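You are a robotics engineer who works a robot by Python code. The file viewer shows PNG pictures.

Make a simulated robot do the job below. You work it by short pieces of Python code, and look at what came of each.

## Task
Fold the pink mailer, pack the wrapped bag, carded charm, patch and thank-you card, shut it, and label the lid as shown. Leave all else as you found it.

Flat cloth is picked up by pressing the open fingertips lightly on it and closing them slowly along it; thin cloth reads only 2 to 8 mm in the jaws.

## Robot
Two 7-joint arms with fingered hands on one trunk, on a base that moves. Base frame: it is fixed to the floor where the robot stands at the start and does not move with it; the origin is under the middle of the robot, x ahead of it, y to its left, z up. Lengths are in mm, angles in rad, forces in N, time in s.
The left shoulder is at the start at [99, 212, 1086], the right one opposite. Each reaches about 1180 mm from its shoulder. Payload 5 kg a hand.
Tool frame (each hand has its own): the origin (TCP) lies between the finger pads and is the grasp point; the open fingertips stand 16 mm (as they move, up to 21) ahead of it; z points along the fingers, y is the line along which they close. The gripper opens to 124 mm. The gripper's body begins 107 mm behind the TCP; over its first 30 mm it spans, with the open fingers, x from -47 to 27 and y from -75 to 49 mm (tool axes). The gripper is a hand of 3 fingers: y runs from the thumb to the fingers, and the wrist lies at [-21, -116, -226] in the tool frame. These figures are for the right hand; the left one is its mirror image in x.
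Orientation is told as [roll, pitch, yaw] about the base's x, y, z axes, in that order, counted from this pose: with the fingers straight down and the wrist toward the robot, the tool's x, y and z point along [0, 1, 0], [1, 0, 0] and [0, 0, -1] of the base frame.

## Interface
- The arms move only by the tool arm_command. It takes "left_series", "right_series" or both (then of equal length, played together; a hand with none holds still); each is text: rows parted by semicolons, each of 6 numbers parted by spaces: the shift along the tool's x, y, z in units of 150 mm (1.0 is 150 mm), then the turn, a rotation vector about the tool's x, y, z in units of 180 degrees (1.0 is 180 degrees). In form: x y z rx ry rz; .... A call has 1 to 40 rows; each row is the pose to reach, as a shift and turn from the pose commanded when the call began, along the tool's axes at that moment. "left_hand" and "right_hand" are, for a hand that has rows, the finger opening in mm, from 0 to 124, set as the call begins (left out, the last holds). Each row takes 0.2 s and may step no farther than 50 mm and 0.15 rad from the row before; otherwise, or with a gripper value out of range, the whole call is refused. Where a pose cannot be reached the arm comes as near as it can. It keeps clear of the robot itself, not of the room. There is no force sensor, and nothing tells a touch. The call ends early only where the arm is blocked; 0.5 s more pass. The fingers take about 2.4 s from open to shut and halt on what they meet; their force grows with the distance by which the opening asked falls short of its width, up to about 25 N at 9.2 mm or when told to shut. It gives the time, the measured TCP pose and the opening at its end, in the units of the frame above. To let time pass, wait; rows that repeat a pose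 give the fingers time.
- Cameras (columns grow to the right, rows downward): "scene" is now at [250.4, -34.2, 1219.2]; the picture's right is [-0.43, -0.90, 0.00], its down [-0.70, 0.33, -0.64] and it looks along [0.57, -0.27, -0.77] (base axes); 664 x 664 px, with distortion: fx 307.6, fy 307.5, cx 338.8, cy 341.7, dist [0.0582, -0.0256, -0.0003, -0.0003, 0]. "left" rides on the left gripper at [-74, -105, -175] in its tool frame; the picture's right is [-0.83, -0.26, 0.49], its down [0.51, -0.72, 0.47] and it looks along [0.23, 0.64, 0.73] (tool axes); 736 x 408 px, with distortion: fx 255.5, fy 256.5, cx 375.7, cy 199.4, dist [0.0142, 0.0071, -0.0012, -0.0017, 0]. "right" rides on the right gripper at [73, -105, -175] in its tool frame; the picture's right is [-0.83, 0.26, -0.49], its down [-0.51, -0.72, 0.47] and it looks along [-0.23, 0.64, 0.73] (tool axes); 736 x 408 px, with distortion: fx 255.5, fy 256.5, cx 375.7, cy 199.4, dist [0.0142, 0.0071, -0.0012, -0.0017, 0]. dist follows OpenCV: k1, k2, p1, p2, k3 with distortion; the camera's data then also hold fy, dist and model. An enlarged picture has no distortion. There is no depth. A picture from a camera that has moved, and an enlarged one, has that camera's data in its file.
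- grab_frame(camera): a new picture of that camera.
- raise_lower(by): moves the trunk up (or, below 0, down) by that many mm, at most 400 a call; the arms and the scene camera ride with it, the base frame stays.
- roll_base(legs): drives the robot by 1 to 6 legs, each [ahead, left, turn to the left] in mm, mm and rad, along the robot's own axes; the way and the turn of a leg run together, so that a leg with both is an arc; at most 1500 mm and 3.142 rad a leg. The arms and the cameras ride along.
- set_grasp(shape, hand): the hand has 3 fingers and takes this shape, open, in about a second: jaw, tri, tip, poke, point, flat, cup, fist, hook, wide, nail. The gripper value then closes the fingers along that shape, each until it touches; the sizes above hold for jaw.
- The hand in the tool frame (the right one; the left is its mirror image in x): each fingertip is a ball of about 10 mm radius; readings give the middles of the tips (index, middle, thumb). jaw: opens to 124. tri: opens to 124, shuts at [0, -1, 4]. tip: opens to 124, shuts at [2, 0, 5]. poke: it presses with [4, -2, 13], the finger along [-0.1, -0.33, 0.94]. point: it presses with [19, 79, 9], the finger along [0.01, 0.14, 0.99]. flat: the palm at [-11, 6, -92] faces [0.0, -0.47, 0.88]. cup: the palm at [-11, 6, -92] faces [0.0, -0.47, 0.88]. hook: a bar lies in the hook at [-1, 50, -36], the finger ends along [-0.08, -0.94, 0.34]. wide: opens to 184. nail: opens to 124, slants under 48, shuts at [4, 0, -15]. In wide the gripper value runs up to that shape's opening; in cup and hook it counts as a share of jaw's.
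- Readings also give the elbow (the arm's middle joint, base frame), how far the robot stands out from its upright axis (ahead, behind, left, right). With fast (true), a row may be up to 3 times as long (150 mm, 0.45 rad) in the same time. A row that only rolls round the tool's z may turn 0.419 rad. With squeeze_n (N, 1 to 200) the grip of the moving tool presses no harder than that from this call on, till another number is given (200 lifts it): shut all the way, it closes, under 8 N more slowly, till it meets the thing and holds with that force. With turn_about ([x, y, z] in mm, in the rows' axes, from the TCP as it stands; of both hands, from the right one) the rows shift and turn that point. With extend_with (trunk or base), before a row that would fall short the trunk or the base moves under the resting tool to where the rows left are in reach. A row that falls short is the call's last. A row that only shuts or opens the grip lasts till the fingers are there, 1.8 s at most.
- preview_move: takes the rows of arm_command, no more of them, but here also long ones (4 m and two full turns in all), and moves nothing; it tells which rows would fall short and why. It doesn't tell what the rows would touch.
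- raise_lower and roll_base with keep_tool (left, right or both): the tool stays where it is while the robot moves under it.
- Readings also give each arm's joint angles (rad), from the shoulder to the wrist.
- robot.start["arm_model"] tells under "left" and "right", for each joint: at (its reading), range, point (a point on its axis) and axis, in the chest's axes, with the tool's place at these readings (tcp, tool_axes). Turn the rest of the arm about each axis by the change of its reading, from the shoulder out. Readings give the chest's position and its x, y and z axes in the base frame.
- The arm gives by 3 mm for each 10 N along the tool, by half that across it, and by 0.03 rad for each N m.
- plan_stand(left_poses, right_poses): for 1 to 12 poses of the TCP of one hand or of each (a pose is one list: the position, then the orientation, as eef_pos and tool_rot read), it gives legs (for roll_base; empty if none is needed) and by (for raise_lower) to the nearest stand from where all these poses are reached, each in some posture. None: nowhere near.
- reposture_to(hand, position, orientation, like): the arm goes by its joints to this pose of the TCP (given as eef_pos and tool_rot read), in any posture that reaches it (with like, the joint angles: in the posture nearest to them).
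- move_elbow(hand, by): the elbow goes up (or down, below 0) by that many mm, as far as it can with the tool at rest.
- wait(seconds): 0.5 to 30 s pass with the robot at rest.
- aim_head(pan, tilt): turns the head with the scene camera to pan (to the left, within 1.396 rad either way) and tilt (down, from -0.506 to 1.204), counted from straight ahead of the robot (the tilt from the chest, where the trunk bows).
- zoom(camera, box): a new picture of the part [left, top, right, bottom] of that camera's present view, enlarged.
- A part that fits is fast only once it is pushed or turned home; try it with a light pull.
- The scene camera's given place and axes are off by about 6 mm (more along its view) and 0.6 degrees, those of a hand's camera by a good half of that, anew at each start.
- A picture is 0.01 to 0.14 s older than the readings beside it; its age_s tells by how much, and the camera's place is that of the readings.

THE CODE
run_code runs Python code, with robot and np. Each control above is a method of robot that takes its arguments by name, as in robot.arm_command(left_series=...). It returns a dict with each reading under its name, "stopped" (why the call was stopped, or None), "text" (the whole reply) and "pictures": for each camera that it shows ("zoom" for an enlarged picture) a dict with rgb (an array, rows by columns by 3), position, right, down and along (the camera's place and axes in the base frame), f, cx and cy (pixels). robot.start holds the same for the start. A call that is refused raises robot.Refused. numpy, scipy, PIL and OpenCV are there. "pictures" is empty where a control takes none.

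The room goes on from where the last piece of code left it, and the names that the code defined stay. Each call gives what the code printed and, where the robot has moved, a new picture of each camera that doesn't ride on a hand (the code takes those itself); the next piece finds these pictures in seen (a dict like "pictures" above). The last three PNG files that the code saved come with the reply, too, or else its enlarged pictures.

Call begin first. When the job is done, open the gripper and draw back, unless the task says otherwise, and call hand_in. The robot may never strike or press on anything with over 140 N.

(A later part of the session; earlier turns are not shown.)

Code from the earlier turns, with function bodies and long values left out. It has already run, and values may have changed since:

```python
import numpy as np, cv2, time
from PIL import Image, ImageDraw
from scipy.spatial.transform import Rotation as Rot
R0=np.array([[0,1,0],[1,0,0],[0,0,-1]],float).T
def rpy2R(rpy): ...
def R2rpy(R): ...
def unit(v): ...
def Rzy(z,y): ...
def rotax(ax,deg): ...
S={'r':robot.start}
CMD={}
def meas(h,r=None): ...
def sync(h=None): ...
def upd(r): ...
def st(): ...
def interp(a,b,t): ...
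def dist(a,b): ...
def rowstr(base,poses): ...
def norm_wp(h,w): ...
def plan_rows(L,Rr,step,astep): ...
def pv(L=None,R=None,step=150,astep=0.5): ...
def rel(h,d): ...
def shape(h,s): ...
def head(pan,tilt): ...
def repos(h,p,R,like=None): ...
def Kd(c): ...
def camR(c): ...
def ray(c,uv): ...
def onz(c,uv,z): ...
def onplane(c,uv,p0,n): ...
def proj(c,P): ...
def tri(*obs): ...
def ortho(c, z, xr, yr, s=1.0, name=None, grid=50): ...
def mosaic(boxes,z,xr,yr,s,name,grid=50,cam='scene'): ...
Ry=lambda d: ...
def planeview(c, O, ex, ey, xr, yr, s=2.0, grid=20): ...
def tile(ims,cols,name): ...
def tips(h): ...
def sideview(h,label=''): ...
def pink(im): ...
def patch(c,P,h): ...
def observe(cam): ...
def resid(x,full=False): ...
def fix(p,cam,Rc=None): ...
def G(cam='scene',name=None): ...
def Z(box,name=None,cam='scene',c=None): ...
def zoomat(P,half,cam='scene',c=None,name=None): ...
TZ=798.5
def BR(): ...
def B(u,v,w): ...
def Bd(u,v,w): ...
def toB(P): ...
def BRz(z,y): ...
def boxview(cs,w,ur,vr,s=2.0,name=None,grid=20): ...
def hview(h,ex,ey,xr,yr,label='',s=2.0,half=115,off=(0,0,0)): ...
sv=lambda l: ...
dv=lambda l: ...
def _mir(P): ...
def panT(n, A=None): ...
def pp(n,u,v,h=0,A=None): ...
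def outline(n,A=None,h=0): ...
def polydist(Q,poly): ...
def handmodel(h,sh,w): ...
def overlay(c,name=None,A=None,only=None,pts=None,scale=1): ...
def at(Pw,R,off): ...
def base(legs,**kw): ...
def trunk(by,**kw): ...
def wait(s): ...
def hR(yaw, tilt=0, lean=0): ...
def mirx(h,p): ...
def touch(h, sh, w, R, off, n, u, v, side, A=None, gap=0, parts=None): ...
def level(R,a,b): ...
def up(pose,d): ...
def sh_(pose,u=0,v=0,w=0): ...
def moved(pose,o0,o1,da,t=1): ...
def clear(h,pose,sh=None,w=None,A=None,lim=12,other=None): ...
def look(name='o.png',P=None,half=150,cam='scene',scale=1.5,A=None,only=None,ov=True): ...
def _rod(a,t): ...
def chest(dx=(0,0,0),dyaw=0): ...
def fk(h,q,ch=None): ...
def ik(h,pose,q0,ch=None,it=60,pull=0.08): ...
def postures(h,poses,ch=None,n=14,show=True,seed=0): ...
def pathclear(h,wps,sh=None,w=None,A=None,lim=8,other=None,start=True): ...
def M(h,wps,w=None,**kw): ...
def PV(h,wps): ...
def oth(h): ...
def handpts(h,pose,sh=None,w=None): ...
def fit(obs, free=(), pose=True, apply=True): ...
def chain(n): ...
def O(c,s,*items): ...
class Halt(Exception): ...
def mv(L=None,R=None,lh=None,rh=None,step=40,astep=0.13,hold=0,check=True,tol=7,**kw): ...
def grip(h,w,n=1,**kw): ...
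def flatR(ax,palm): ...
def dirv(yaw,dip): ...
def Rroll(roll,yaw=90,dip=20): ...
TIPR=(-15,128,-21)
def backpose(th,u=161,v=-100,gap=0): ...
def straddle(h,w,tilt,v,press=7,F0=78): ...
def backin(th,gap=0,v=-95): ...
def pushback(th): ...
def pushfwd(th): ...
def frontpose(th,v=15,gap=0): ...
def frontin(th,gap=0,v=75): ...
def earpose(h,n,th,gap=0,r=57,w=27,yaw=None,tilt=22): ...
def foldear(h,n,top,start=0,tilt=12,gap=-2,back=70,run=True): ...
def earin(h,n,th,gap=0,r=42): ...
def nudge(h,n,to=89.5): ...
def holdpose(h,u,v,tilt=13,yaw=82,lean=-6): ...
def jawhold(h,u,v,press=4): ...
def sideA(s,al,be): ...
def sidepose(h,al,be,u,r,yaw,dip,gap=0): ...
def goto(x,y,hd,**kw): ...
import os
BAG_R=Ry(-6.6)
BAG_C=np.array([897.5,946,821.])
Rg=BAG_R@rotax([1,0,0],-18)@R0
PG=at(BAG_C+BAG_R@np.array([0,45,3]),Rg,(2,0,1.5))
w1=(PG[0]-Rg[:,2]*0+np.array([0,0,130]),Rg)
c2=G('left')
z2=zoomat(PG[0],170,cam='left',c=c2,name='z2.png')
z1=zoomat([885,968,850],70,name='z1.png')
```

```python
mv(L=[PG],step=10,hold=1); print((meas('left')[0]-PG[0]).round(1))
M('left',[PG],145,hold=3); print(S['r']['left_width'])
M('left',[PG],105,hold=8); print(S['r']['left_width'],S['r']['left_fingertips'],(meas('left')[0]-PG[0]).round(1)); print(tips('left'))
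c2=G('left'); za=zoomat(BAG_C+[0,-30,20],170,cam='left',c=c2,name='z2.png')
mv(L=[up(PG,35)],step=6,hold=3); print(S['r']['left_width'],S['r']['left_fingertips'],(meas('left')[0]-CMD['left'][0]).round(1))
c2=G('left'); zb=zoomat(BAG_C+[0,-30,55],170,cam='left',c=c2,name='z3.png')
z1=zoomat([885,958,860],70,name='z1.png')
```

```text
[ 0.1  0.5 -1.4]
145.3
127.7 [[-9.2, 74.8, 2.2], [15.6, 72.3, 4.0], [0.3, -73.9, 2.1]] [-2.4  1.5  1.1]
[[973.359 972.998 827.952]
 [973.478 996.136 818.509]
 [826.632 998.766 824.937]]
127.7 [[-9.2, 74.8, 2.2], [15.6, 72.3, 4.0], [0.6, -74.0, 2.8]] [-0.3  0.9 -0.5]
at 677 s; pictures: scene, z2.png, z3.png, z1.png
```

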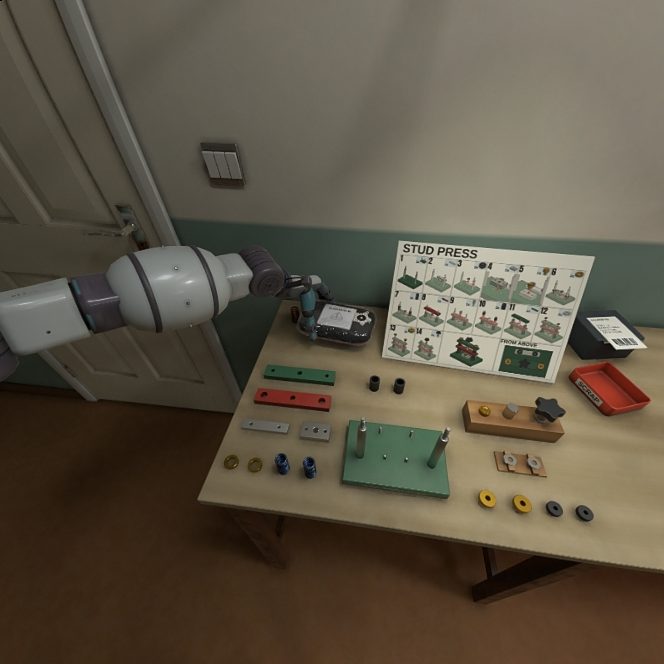

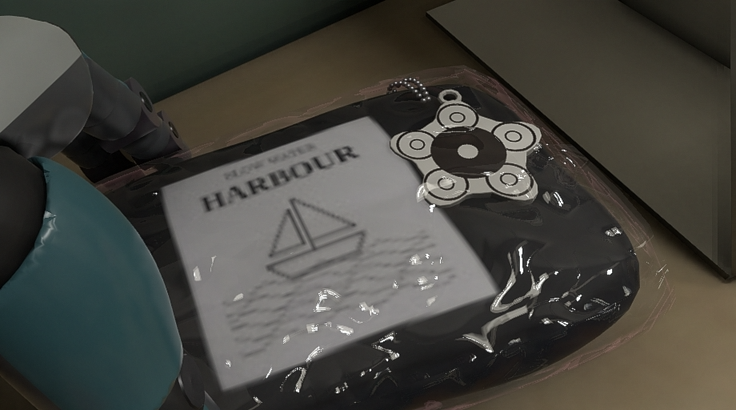

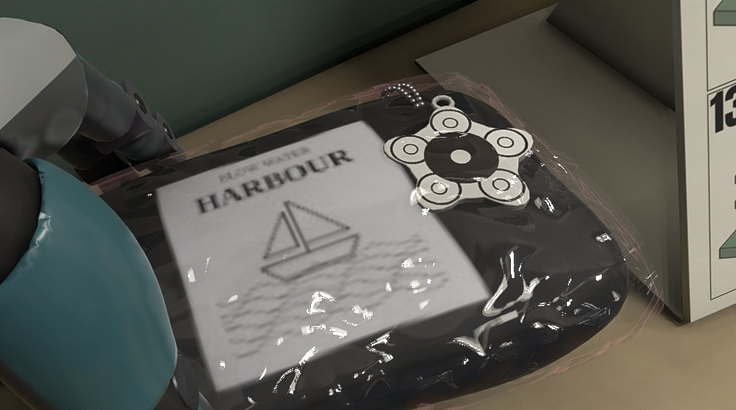

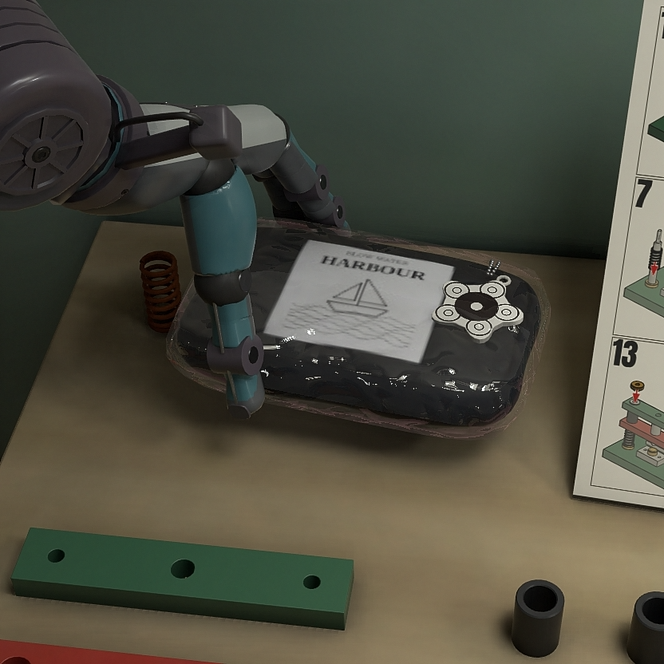

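```python
mv(L=[up(PG,130),(np.array([800,1020,1080.]),Rg),(np.array([640,1000,1160.]),Ry(6.6)@Rg)],step=22,hold=2); st()
def bagview(name):
    p,R=meas('left'); c2=G('left'); return zoomat(p+R@np.array([-75,0,10]),170,cam='left',c=c2,name=name)
zb=bagview('z3.png'); head(0.25,0.6); z1=zoomat(meas('left')[0]+np.array([0,-40,0]),100,name='z1.png')
```

```text
left p [ 640.5  999.7 1158.8] z [-0.01 -0.31 -0.95] y [ 1.   -0.01 -0.  ] w 118.7 wide err [ 0.5 -0.3 -1.2] 0.4 elb [ 311. 1475. 1289.] q [ 2.02  1.23 -1.36  2.37  1.26 -1.21  1.3 ]
right p [ 549.1  349.4 1209.1] z [-0.01  0.   -1.  ] y [ 0.74  0.67 -0.  ] w 46.0 jaw err [ 1.2  0.2 -0.7] 0.1 elb [  74.  131. 1297.] q [ 1.9   1.75 -1.13  2.1   1.99 -1.27 -0.36]
clock 683.0 base [62.0, 818.5, 0.008] trunk [-469.0, 95.0]
at 684 s; pictures: scene, z3.png, z1.png
```

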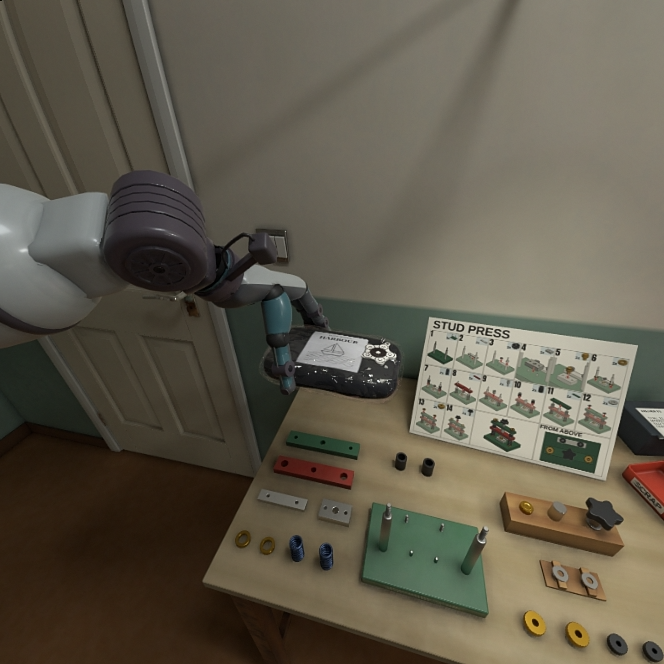

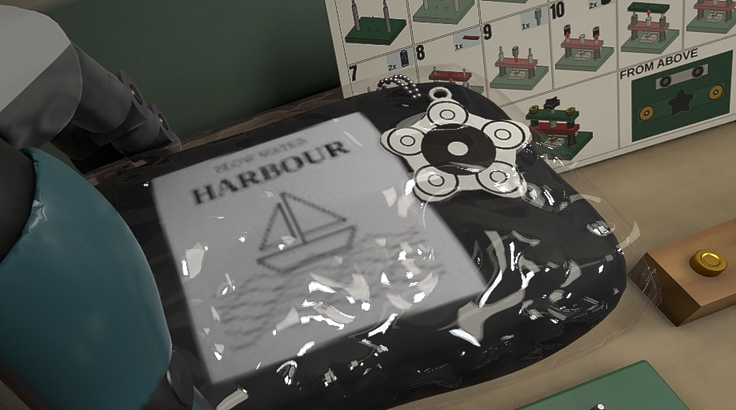

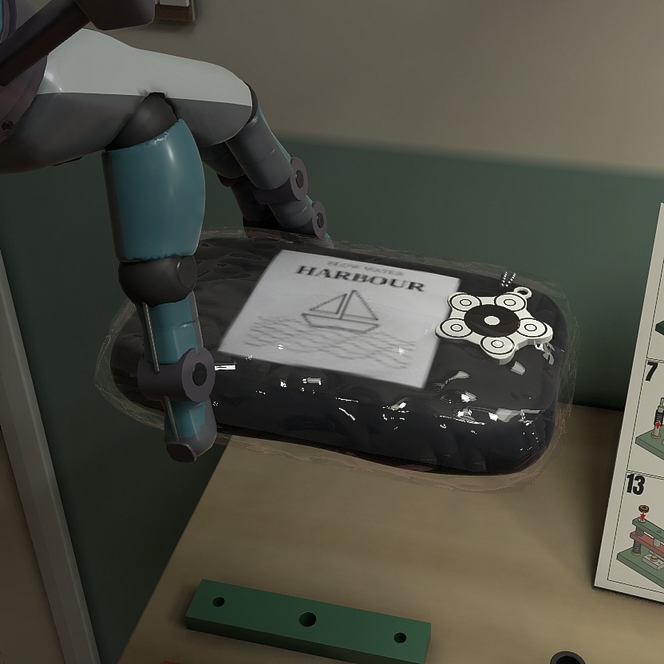

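```python
print(S['r']['left_width'],S['r']['left_fingertips'])
wait(4); print(S['r']['left_width'],S['r']['left_fingertips'])
zb=bagview('z3.png'); z1=zoomat(meas('left')[0]+np.array([0,-40,0]),100,name='z1.png')
```

```text
118.7 [[-7.8, 73.8, 3.5], [15.9, 72.0, 4.1], [0.7, -74.8, 1.0]]
119.1 [[-7.8, 73.8, 3.5], [16.3, 72.9, 3.8], [1.1, -73.9, 0.8]]
at 688 s; pictures: scene, z3.png, z1.png
```

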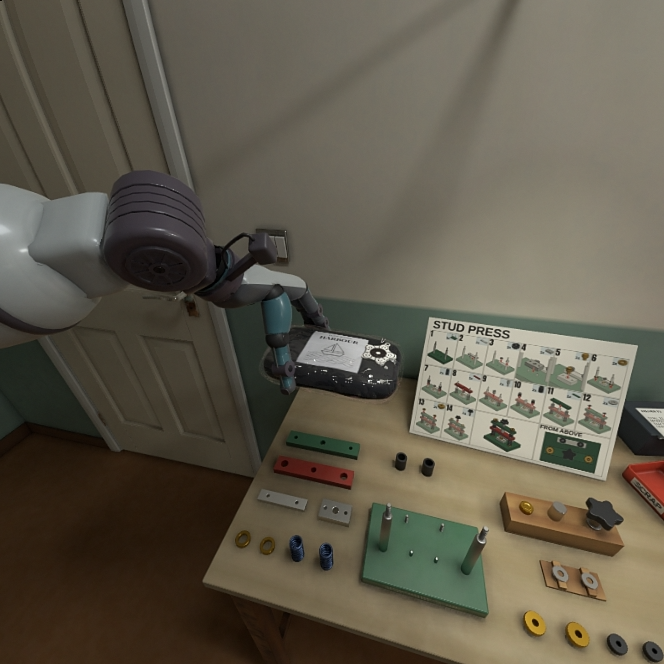

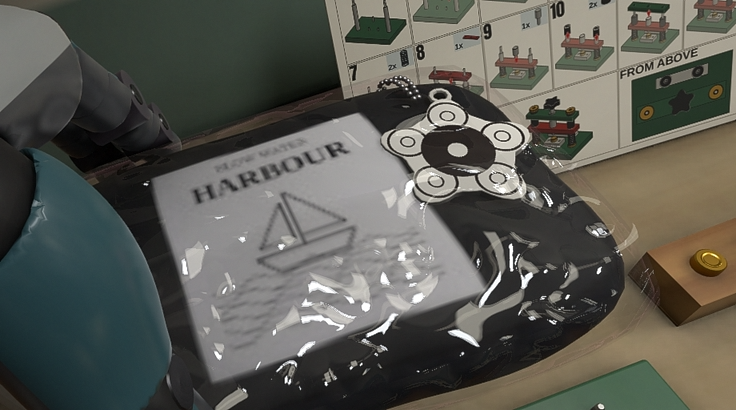

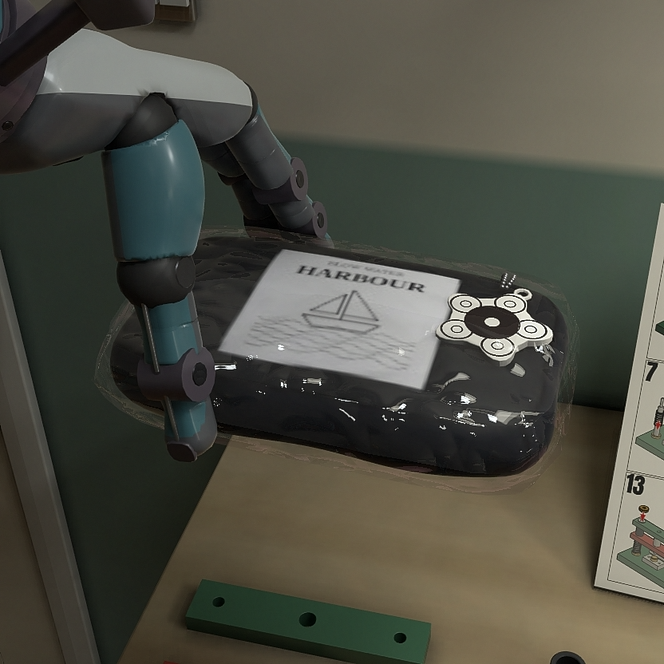

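```python
goto(-70,818,0); goto(-70,-30,0)
head(0.0,0.8); st(); print(S['r']['left_fingertips'])
zb=bagview('z3.png'); z=look(P=B(0,0,100),half=130)
```

```text
base [-69.2, 819.2, 0.009]
base [-77.4, -11.0, -0.008]
left p [ 501.4  159.2 1159.2] z [-0.   -0.31 -0.95] y [ 1.   -0.01 -0.  ] w 118.9 wide err [-0.5  2.2  1.5] 0.0 elb [ 181.  638. 1290.] q [ 2.02  1.23 -1.37  2.37  1.25 -1.22  1.31]
right p [ 400.2 -491.9 1209.8] z [-0.01  0.   -1.  ] y [ 0.75  0.66 -0.  ] w 46.0 jaw err [0.2 0.5 2.9] 0.1 elb [ -77. -701. 1300.] q [ 1.9   1.75 -1.13  2.1   1.99 -1.27 -0.36]
clock 698.8 base [-77.4, -10.9, -0.008] trunk [-469.0, 95.0]
[[-8.9, 74.2, 3.5], [16.3, 72.9, 3.8], [0.2, -74.1, 1.6]]
at 699 s; pictures: scene, z3.png, o.png
```

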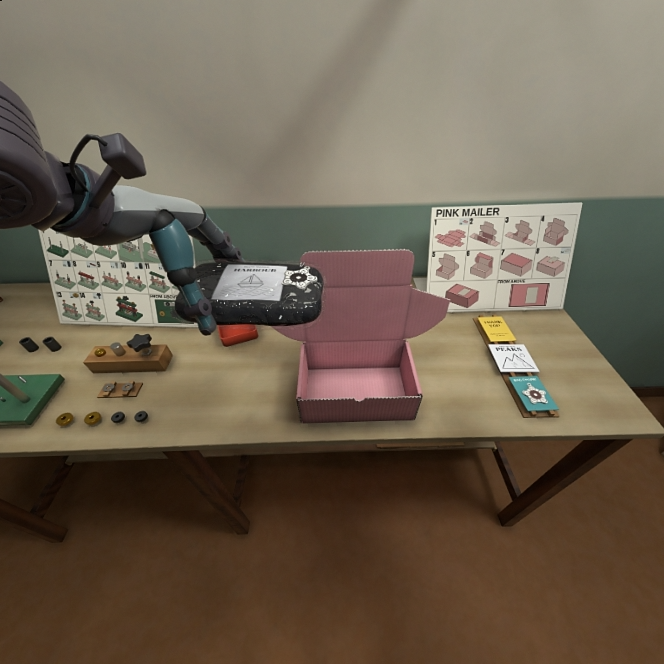

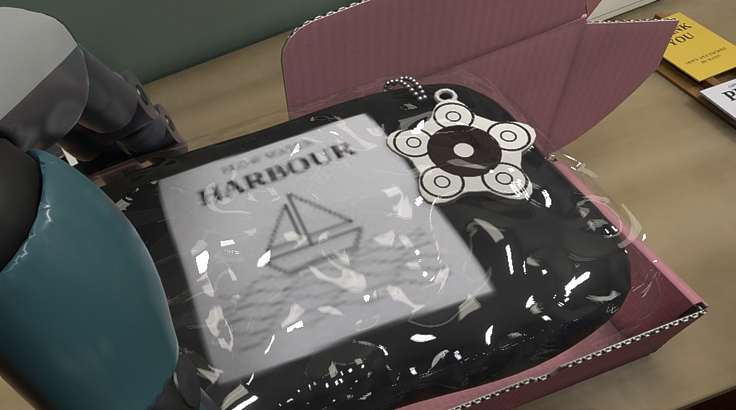

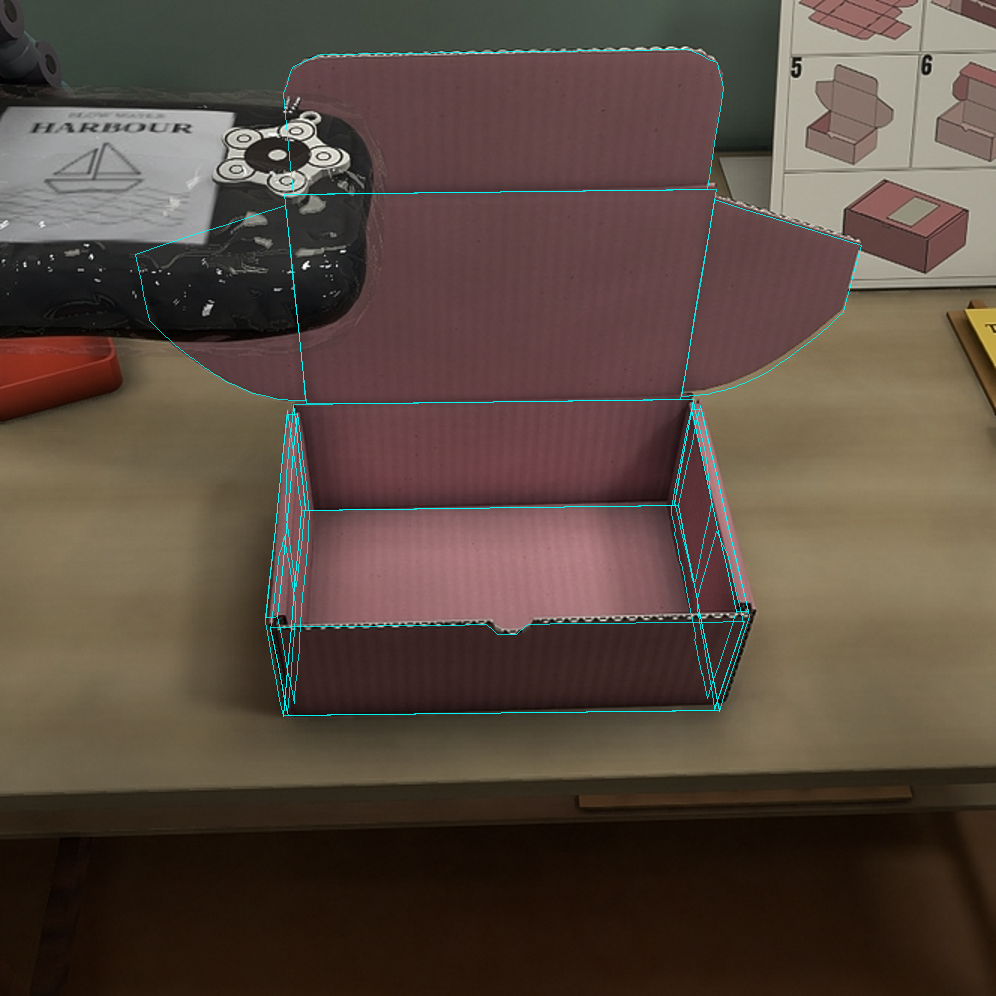

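```python
fit(O(z,1.5,('F',-165,0,511,632),('F',-175,125.5,274,627),('F',-175,-125.5,750,614),('F',-78,-125.5,719,706),('F',-78,125.5,287,714),('lid',325.5,-117.5,715,184),('wR',288,-205,860,241),('B',174.5,-125.5,695,396),('B',174.5,125.5,293,403)),['F','B'])
z1=zoomat(meas('left')[0]+np.array([0,-55,0]),80,name='z1.png'); zb=bagview('z3.png')
```

```text
o [566.7 -51.4 798.5] a 0.58 {'F': np.float64(88.4), 'B': np.float64(85.6)} res [0.4 0.6 1.9 1.3 3.  0.7 0.4 1.1 0.8]
at 699 s; pictures: z1.png, z3.png
```

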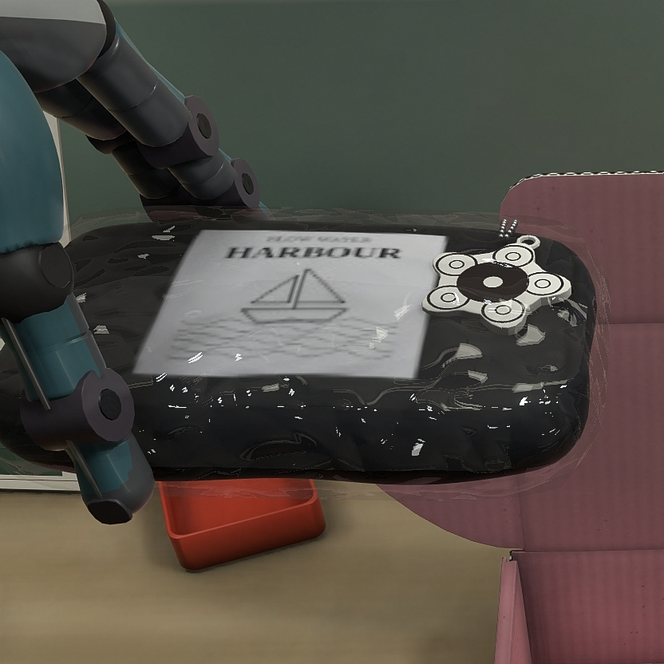

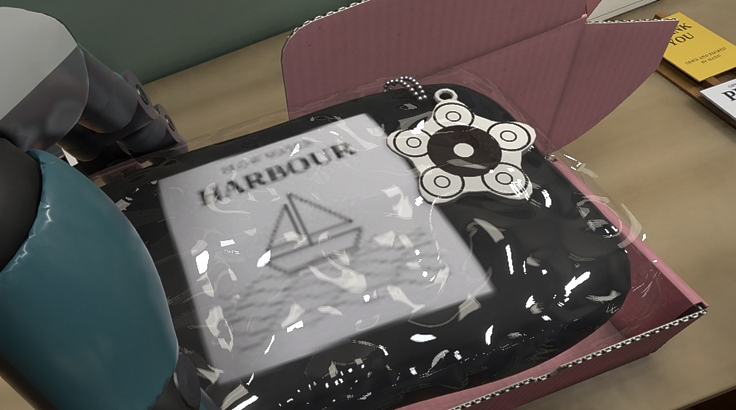

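```python
feat0=np.array([[946,984.8,842.4],[859.2,994.8,843.2],[849.8,905,842.0],[898.5,878.3,845.2]]); featB=(feat0-BAG_C)@BAG_R; print(featB.round(1))
def kabsch(A,Bq):
    a=A.mean(0); b=Bq.mean(0); U,s,Vt=np.linalg.svd((Bq-b).T@(A-a)); Rk=U@np.diag([1,1,np.linalg.det(U@Vt)])@Vt
    return Rk,b-Rk@a
Q=[]
for a,b in [((200,230),(159,180)),((133,374),(219,384)),((417,378),(493,292)),((493,282),(463,150))]:
    P,e=tri((z1,a),(zb,b)); Q.append(P); print(P.round(1),e)
Rb,tb=kabsch(featB,np.array(Q)); print(Rot.from_matrix(Rb).as_euler('xyz',degrees=True),tb,np.linalg.norm(featB@Rb.T+tb-Q,axis=1))
p,R=meas('left'); BinH=(R.T@(tb-p),R.T@Rb); print(BinH[0]); print('tips in bag frame',((tips('left')-tb)@Rb).round(1))
def bagpose(th,s_rim,u=-3,lift=0):
    # bag leaning by th on the left rim, which meets its underside s_rim from the middle
    Rw=BR()@rotax([1,0,0],th); c=B(u,120.8,100.3+lift)-Rw@np.array([0,s_rim,-22.5]); return c,Rw
def handfor(c,Rw):
    R=Rw@BinH[1].T; return c-R@BinH[0],R
def baglow(c,Rw,rr=12):
    # lowest point of the rounded far end, in the box frame
    q=c+Rw@np.array([0,-(104-rr),-(22.5-rr)]); return toB(q)-[0,0,rr]
for th in (36,40,44,48):
    s=[s for s in np.arange(20,100,0.5) if baglow(*bagpose(th,s))[2]>2.8][-1]
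    c,Rw=bagpose(th,s); P=handfor(c,Rw); print(th,s,baglow(c,Rw).round(),toB(P[0]).round(),P[1][:,2].round(2),clear('left',P,lim=15))
```

```text
[[ 43.7  44.1  21.4]
 [-43.7  44.1  22.2]
 [-42.7 -46.2  21. ]
 [  8.8 -67.1  24.2]]
[ 543.   155.2 1175.9] [0.6, 0.6]
[ 458.3  156.7 1175.1] [0.3, 0.3]
[ 457.5   66.5 1172.1] [0.6, 0.6]
[ 508.5   45.6 1174.5] [0.1, 0.1]
[ 1.647 -0.743 -0.557] [ 500.647  112.825 1152.512] [1.593 1.204 0.521 0.724]
[-42.109  -0.236  20.561]
tips in bag frame [[ 74.6  36.9   4. ]
 [ 73.2  60.5  -4.7]
 [-73.7  46.3   4.8]]
36 69.5 [ -3. -17.   3.] [ -3.  86. 109.] [-0.02  0.28 -0.96] {'F': (-1.5, 'thumb'), 'B': (3.6, 'index'), 'lid': (-1.5, 'middle'), 'eBL': (13.0, 'middle'), 'wL': (9.5, 'middle'), 'oL': (14.4, 'middle'), 'sL': (8.6, 'middle'), 'iL': (8.6, 'middle')}
40 55.0 [-3.  0.  3.] [ -3.  96. 116.] [-0.02  0.35 -0.94] {'F': (4.8, 'thumb'), 'B': (6.3, 'index'), 'lid': (-0.9, 'middle'), 'eBL': (11.0, 'middle'), 'wL': (2.7, 'middle'), 'oL': (10.2, 'middle'), 'sL': (6.8, 'middle'), 'iL': (6.8, 'middle')}
44 43.5 [-3. 15.  3.] [ -3. 104. 122.] [-0.02  0.42 -0.91] {'F': (10.9, 'thumb'), 'B': (10.0, 'index'), 'lid': (-0.3, 'middle'), 'wL': (0.3, 'middle'), 'oL': (13.5, 'middle'), 'sL': (12.4, 'middle'), 'iL': (12.4, 'middle')}
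48 33.5 [-3. 28.  3.] [ -3. 109. 129.] [-0.02  0.48 -0.88] {'B': (14.5, 'index'), 'lid': (0.3, 'middle'), 'wL': (0.3, 'middle')}
at 699 s; pictures: none, as the robot has not moved
```

```python
cb,Rw=bagpose(40,55,u=-3); PB=handfor(cb,Rw)
w1=sh_(PB,-45,10,185); w2=sh_(PB,-3,0,125)
print(PV('left',[w1,w2,PB]),pathclear('left',[w1,w2,up(PB,10)]))
mv(L=[w1,w2],step=20,astep=0.09,hold=1)
def bagpts(c,Rw):
    return np.array([c+Rw@np.array([a,b,h]) for a,b,h in [(43.7,44.1,21.4),(-43.7,44.1,22.2),(-42.7,-46.2,21),(8.8,-67.1,24.2),(65,-104,0),(-65,-104,0),(65,104,0),(-65,104,0)]])
def bagnow():
    p,R=meas('left'); return p+R@BinH[0],R@BinH[1]
c=G('left'); zl=zoomat(bagnow()[0]+np.array([0,-40,-40]),220,cam='left',c=c); overlay(zl,'l1.png',pts=bagpts(*bagnow()),only=['F','B','iR','floor'],scale=1.4)
mv(L=[sh_(PB,-1,0,55)],step=10,hold=1)
c=G('left'); zl=zoomat(bagnow()[0]+np.array([0,-40,-40]),220,cam='left',c=c); overlay(zl,'l2.png',pts=bagpts(*bagnow()),only=['F','B','iR','floor'],scale=1.4)
z=look(P=B(0,0,100),half=130)
```

```text
every row is in reach {'lid': (-0.0, 'middle', '27/27'), 'wL': (3.4, 'middle', '27/27')}
at 704 s; pictures: scene, l1.png, l2.png, o.png
```

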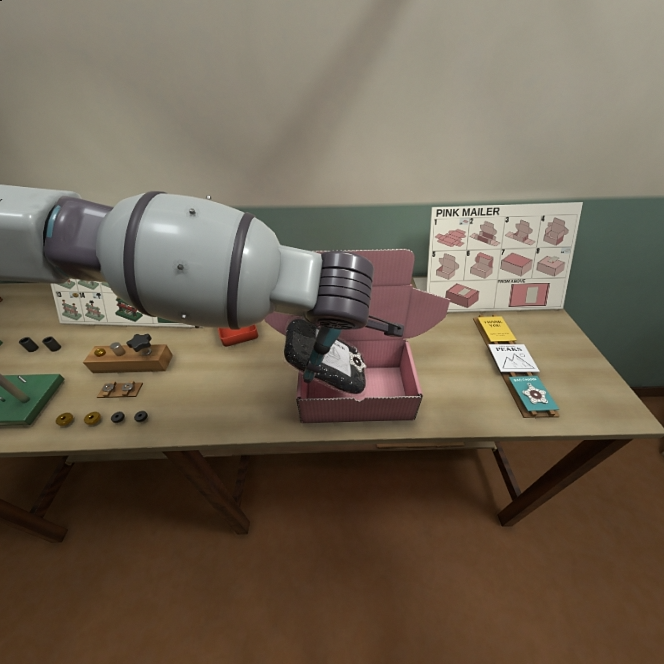

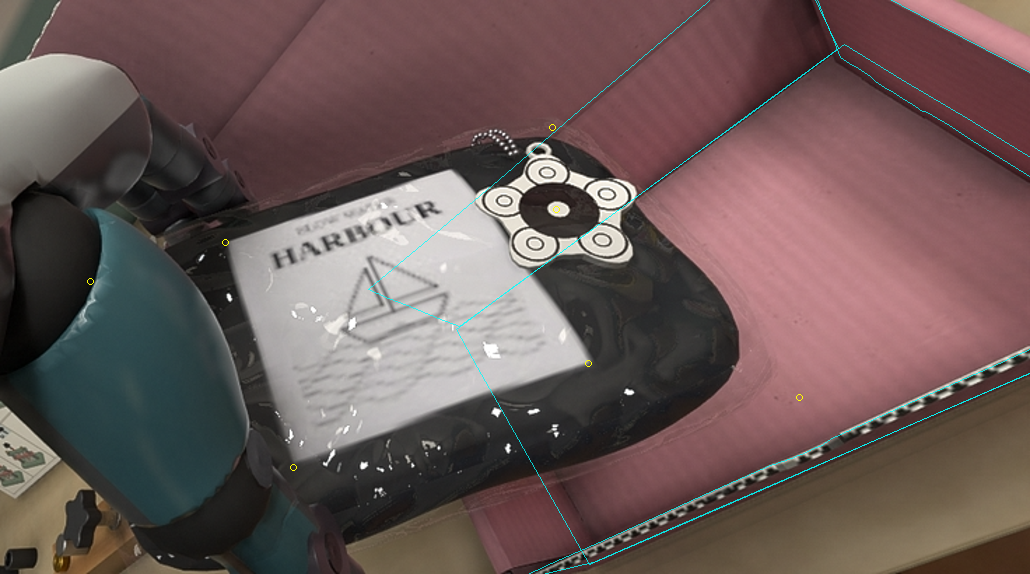

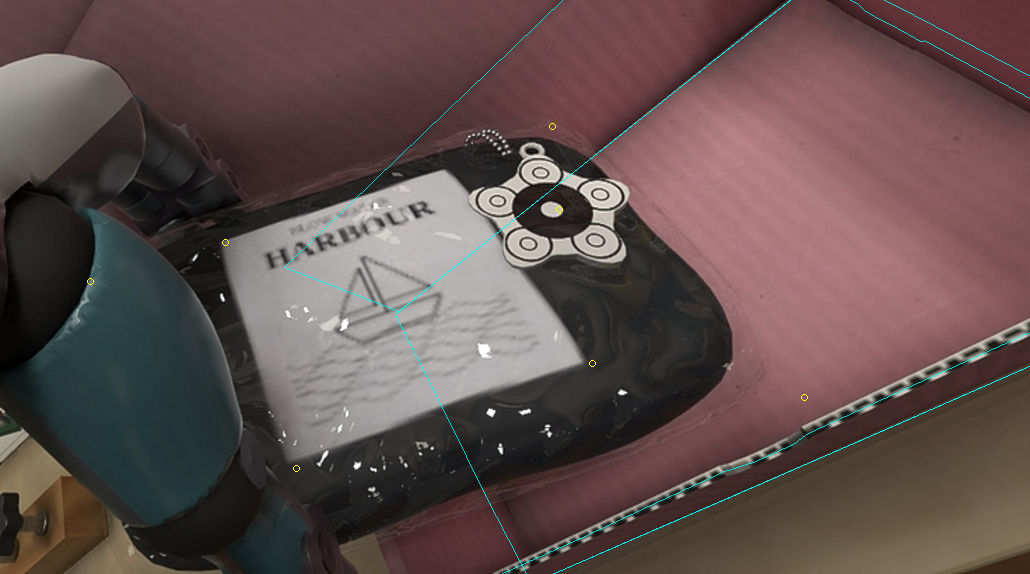

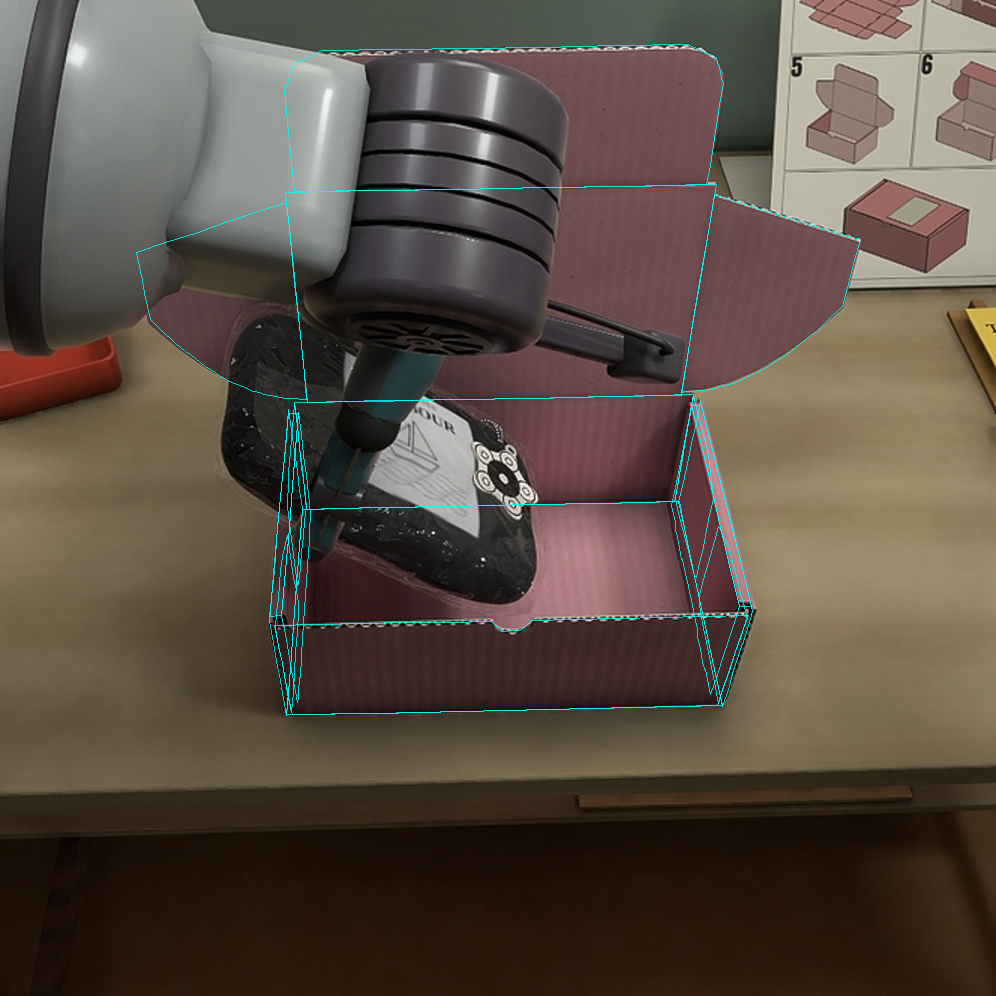

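```python
st()
import inspect
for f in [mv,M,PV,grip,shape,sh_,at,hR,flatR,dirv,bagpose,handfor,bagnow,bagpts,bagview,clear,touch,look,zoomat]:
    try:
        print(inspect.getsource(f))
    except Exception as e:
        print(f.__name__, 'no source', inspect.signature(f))
G('scene','s.png')
```

```text
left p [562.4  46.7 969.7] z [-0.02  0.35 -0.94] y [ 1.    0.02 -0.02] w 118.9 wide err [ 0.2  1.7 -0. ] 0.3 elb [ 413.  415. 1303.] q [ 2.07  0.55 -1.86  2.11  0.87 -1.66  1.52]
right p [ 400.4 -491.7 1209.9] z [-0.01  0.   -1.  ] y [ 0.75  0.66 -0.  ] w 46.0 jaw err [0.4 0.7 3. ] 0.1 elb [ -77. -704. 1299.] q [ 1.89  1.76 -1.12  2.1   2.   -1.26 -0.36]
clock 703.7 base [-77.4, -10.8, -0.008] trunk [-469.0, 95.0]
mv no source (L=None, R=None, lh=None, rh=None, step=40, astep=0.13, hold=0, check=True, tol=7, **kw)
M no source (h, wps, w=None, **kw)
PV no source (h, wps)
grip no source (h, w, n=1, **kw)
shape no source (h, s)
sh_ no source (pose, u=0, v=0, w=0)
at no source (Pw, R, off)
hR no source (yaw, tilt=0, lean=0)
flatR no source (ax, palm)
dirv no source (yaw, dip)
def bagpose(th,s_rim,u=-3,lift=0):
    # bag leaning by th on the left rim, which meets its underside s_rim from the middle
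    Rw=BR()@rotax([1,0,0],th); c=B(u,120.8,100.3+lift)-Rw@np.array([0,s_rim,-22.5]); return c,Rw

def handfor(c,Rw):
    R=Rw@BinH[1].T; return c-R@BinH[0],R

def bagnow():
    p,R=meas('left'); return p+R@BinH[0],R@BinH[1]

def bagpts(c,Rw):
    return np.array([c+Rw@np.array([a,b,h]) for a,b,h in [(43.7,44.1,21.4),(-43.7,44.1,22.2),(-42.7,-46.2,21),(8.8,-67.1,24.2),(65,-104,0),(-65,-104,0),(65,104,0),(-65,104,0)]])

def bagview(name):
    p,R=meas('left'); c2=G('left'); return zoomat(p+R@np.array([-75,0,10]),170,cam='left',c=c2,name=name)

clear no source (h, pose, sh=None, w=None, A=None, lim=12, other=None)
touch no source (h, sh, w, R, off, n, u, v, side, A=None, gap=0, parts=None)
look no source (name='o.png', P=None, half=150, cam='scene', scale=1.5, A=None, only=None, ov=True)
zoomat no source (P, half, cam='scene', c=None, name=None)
at 704 s; pictures: s.png
```

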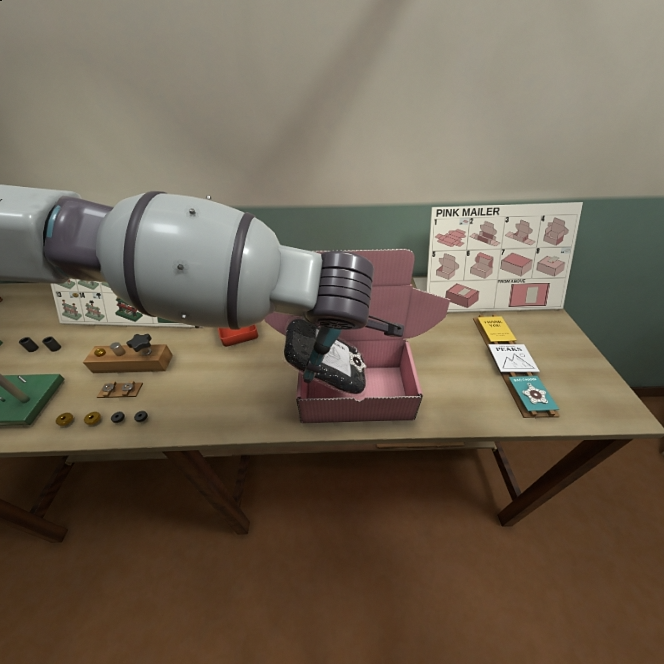

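```python
src=''
for i in range(13):
    try: src+=f'\n# ---- lib{i}\n'+open(f'/workdir/lib{i}.py').read()
    except Exception as e: print(i,e)
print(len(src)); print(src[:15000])
z=zoomat(B(0,20,80),220,name='z.png')
```

```text
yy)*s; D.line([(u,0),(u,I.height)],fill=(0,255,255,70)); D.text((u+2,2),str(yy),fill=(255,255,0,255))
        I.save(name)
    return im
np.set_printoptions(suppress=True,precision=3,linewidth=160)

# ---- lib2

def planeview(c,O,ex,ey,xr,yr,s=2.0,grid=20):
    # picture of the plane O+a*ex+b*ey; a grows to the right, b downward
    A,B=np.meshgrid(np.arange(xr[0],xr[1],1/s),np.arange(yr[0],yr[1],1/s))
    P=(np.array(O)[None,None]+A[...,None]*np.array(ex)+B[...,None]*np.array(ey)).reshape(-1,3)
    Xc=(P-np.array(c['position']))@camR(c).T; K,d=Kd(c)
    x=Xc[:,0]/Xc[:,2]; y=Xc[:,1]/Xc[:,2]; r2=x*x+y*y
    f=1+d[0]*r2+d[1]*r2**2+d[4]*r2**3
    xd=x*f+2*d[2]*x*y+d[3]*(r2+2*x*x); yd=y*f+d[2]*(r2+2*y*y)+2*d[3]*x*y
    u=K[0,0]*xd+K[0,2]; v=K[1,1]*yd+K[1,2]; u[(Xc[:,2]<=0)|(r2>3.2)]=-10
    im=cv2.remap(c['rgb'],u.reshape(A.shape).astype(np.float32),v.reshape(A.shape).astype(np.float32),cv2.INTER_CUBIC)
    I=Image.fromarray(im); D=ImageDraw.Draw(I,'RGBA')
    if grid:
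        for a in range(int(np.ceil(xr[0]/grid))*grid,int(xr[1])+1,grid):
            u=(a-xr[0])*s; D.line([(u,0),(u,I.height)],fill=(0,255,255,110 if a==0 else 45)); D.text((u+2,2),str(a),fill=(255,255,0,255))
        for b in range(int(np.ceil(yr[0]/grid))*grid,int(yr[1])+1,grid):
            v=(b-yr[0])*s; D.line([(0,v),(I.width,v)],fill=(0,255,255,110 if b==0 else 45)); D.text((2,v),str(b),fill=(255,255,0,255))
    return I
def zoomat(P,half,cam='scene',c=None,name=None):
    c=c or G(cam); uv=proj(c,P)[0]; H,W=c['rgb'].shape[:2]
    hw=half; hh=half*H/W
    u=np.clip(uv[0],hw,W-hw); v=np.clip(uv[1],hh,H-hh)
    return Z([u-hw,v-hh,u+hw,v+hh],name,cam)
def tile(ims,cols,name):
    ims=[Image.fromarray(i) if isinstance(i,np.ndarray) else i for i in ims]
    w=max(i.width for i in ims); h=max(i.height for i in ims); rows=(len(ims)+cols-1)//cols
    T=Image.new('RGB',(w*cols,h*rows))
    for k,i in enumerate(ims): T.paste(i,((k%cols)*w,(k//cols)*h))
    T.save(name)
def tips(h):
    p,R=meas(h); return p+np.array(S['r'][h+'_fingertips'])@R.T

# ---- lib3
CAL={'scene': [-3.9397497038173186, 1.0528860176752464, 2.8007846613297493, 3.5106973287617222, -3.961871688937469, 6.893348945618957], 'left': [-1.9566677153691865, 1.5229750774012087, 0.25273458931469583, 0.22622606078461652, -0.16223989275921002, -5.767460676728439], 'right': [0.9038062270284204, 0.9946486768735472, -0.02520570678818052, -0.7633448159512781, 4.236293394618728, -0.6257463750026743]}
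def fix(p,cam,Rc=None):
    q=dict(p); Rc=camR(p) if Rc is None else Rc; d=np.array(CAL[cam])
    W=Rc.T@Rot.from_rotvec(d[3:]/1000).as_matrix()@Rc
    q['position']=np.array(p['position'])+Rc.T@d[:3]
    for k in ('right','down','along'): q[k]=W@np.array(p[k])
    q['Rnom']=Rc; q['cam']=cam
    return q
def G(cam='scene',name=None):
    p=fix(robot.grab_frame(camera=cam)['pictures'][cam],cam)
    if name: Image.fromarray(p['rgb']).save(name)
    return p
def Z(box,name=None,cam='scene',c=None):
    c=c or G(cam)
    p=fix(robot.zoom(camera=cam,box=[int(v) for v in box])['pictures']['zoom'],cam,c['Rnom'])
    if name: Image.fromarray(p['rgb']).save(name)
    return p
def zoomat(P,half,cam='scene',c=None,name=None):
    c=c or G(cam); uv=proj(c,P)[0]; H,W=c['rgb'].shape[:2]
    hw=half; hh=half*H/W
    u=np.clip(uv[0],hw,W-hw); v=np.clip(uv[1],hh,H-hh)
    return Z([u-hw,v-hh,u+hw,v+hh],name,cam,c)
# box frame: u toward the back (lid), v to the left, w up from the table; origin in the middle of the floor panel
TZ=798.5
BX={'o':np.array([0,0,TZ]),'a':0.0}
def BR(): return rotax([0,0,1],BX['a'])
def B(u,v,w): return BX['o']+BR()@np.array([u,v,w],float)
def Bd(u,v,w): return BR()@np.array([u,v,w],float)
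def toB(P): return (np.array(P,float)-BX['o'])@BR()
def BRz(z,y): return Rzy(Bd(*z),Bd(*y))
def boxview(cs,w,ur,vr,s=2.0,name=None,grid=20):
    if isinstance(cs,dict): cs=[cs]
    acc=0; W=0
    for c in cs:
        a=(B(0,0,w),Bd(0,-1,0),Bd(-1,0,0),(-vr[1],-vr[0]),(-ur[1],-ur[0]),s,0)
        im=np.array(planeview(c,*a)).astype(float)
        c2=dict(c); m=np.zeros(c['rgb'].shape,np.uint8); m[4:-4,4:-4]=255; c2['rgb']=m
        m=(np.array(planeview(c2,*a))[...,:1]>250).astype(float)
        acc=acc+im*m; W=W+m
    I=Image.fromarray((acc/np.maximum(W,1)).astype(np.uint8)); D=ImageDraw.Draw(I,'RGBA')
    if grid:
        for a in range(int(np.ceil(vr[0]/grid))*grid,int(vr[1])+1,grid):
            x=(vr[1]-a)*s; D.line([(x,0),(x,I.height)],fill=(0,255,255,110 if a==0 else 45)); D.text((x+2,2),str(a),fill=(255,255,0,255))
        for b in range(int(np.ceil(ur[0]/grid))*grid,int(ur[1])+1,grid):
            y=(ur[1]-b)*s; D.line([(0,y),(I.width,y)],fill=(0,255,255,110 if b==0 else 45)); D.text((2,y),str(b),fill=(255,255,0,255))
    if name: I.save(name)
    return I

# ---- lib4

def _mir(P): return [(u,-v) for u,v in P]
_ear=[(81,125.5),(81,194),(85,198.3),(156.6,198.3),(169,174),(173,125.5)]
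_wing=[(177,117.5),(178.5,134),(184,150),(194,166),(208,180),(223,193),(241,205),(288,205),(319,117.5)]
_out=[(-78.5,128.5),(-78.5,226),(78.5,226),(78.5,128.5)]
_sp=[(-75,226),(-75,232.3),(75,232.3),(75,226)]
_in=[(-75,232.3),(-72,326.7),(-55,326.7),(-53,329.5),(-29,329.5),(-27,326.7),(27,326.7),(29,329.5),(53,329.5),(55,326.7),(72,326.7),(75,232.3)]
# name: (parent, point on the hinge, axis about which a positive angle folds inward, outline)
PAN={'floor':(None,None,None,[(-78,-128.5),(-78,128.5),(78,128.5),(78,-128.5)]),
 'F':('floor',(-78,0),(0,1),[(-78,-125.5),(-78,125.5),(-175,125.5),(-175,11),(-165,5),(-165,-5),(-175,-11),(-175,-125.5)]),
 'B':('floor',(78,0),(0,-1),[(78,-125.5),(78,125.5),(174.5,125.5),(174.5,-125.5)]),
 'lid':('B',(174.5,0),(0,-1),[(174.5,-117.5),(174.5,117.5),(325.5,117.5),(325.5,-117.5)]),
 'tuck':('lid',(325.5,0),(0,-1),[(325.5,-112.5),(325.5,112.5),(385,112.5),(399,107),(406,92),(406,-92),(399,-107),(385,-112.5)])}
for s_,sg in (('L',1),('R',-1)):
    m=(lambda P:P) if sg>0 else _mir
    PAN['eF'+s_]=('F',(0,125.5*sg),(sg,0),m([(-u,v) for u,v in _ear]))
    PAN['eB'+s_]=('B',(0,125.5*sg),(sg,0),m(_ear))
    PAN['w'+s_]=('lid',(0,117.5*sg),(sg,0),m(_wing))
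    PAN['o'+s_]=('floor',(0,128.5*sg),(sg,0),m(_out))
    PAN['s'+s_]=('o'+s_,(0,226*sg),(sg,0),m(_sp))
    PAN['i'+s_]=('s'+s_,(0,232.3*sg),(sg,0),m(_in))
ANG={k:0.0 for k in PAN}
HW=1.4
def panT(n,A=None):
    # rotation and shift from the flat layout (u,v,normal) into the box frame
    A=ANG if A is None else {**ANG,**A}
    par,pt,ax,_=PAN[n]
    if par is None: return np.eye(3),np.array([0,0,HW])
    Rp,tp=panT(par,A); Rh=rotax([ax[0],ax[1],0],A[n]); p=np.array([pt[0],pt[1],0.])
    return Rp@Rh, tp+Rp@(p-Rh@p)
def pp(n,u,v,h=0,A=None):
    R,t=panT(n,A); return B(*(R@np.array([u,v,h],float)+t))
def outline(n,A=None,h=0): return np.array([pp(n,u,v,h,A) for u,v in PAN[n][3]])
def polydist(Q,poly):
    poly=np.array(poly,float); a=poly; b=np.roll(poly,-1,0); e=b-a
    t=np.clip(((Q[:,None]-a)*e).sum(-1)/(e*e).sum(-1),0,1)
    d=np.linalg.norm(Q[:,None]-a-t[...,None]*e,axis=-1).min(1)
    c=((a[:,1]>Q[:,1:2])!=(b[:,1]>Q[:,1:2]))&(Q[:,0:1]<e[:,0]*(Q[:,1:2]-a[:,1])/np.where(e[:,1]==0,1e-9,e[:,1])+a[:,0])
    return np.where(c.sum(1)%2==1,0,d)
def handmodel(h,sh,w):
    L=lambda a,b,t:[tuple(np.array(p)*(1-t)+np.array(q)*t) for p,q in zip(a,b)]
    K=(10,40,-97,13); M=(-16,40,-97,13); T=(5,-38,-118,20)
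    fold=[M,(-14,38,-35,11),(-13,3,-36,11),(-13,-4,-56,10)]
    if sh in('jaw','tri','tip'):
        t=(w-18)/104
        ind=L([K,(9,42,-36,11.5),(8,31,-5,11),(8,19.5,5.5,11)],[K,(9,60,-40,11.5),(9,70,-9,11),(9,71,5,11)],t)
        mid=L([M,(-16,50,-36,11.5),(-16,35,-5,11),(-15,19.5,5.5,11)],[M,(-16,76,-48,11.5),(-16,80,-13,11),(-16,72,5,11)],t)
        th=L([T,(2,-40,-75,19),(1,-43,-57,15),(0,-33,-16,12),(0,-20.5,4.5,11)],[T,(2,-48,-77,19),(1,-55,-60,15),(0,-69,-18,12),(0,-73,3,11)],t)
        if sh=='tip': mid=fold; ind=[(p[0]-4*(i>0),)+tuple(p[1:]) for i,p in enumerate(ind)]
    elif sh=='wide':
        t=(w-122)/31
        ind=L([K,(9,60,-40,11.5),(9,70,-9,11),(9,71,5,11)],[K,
at 704 s; pictures: z.png
```

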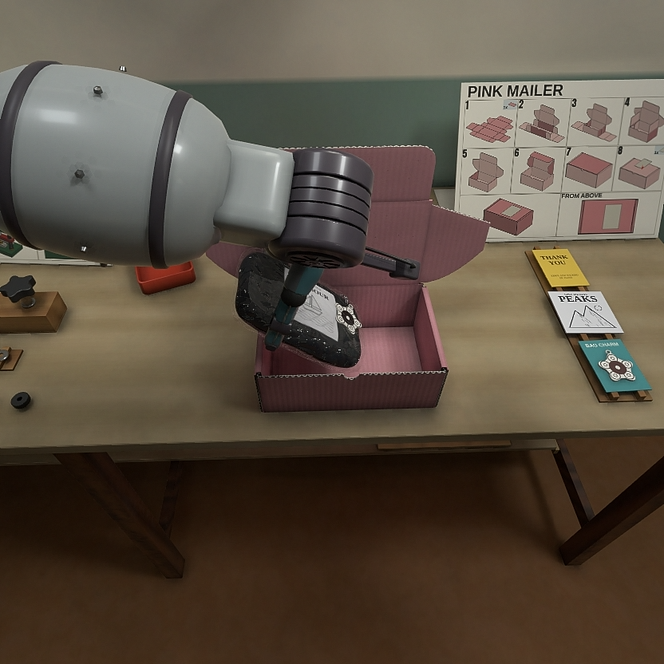

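```python
cb,Rw=bagpose(40,55,u=-3); print(toB(cb), toB(PB[0]), toB(CMD['left'][0]))
def padpose(Pt,nrm,dip,yaw=90,press=0):
    ax=dirv(yaw,dip); R=flatR(ax,(0,0,-1))
    return at(Pt+nrm*(10-press),R,TIPR)
Pt=cb+Rw@np.array([0,-55,22]); nrm=Rw[:,2]
for dip in (20,25,30,35,40):
    for yaw in (90,75,60):
        P=padpose(Pt,nrm,dip,yaw)
        print(dip,yaw,toB(P[0]).round(),clear('right',P,'flat',124,lim=25,other=('left',PB,'wide',119)))
P=padpose(Pt,nrm,30,80); postures('right',[up(P,100),P])
```

```text
[-3.    64.205 82.183] [ -2.611  96.429 116.203] [ -3.611  96.429 171.203]
20 90 [ -18. -118.   21.] {'F': (-1.9, 'thumb'), 'eFR': (-1.0, 'thumb'), 'oR': (-4.4, 'thumb'), 'sR': (-5.6, 'thumb'), 'iR': (-5.6, 'thumb')}
20 75 [ -48. -110.   21.] {'F': (-11.8, 'thumb'), 'eFR': (-1.4, 'thumb'), 'oR': (-3.7, 'thumb'), 'sR': (-3.7, 'thumb'), 'iR': (-3.3, 'thumb')}
20 60 [-76. -95.  21.] {'F': (-0.6, 'thumb'), 'eFR': (17.3, 'thumb'), 'oR': (16.2, 'palm2'), 'sR': (15.1, 'palm2'), 'iR': (15.1, 'palm2')}
25 90 [ -18. -122.   32.] {'F': (-1.7, 'thumb'), 'eFR': (10.3, 'thumb'), 'oR': (6.9, 'thumb'), 'sR': (5.2, 'thumb'), 'iR': (5.2, 'thumb')}
25 75 [ -49. -114.   32.] {'F': (-10.0, 'thumb'), 'eFR': (11.2, 'thumb'), 'oR': (9.1, 'thumb'), 'sR': (8.3, 'thumb'), 'iR': (8.3, 'thumb')}
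25 60 [-78. -98.  32.] {'F': (-1.8, 'thumb')}
30 90 [ -18. -125.   43.] {'F': (-0.8, 'thumb'), 'eFR': (21.2, 'thumb'), 'oR': (18.4, 'thumb'), 'sR': (16.0, 'thumb'), 'iR': (16.0, 'thumb')}
30 75 [ -50. -117.   43.] {'F': (-7.5, 'thumb'), 'eFR': (23.8, 'thumb'), 'oR': (21.9, 'thumb'), 'sR': (20.5, 'thumb'), 'iR': (20.5, 'thumb')}
30 60 [ -79. -101.   43.] {'F': (-2.1, 'thumb')}
35 90 [ -18. -127.   54.] {'F': (1.9, 'thumb')}
35 75 [ -51. -119.   54.] {'F': (-2.9, 'thumb')}
35 60 [ -80. -102.   54.] {'F': (-0.2, 'thumb')}
40 90 [ -18. -128.   65.] {'F': (5.3, 'thumb')}
40 75 [ -51. -120.   65.] {'F': (1.7, 'thumb')}
40 60 [ -81. -103.   65.] {'F': (3.0, 'thumb')}
right margin 0.53 q [ 2.07  1.04 -1.94  1.99 -1.18  0.69  2.4 ] elbow [ 251. -624. 1287.] 
right margin 0.53 q [ 1.58  1.06 -1.33  1.99  1.74 -0.94 -0.64] elbow [ 227. -628. 1180.] (present)
right margin 0.53 q [ 1.1   0.89 -0.7   1.99  1.54 -1.28 -0.62] elbow [ 204. -584. 1047.] 
right margin 0.48 q [ 1.02  0.81 -0.57  1.99 -1.66  1.38  2.52] elbow [ 200. -562. 1011.] 
right margin 0.24 q [-0.65  2.29  0.63  1.99 -0.66  0.42  2.02] elbow [ 284. -574. 1411.]
at 704 s; pictures: none, as the robot has not moved
```

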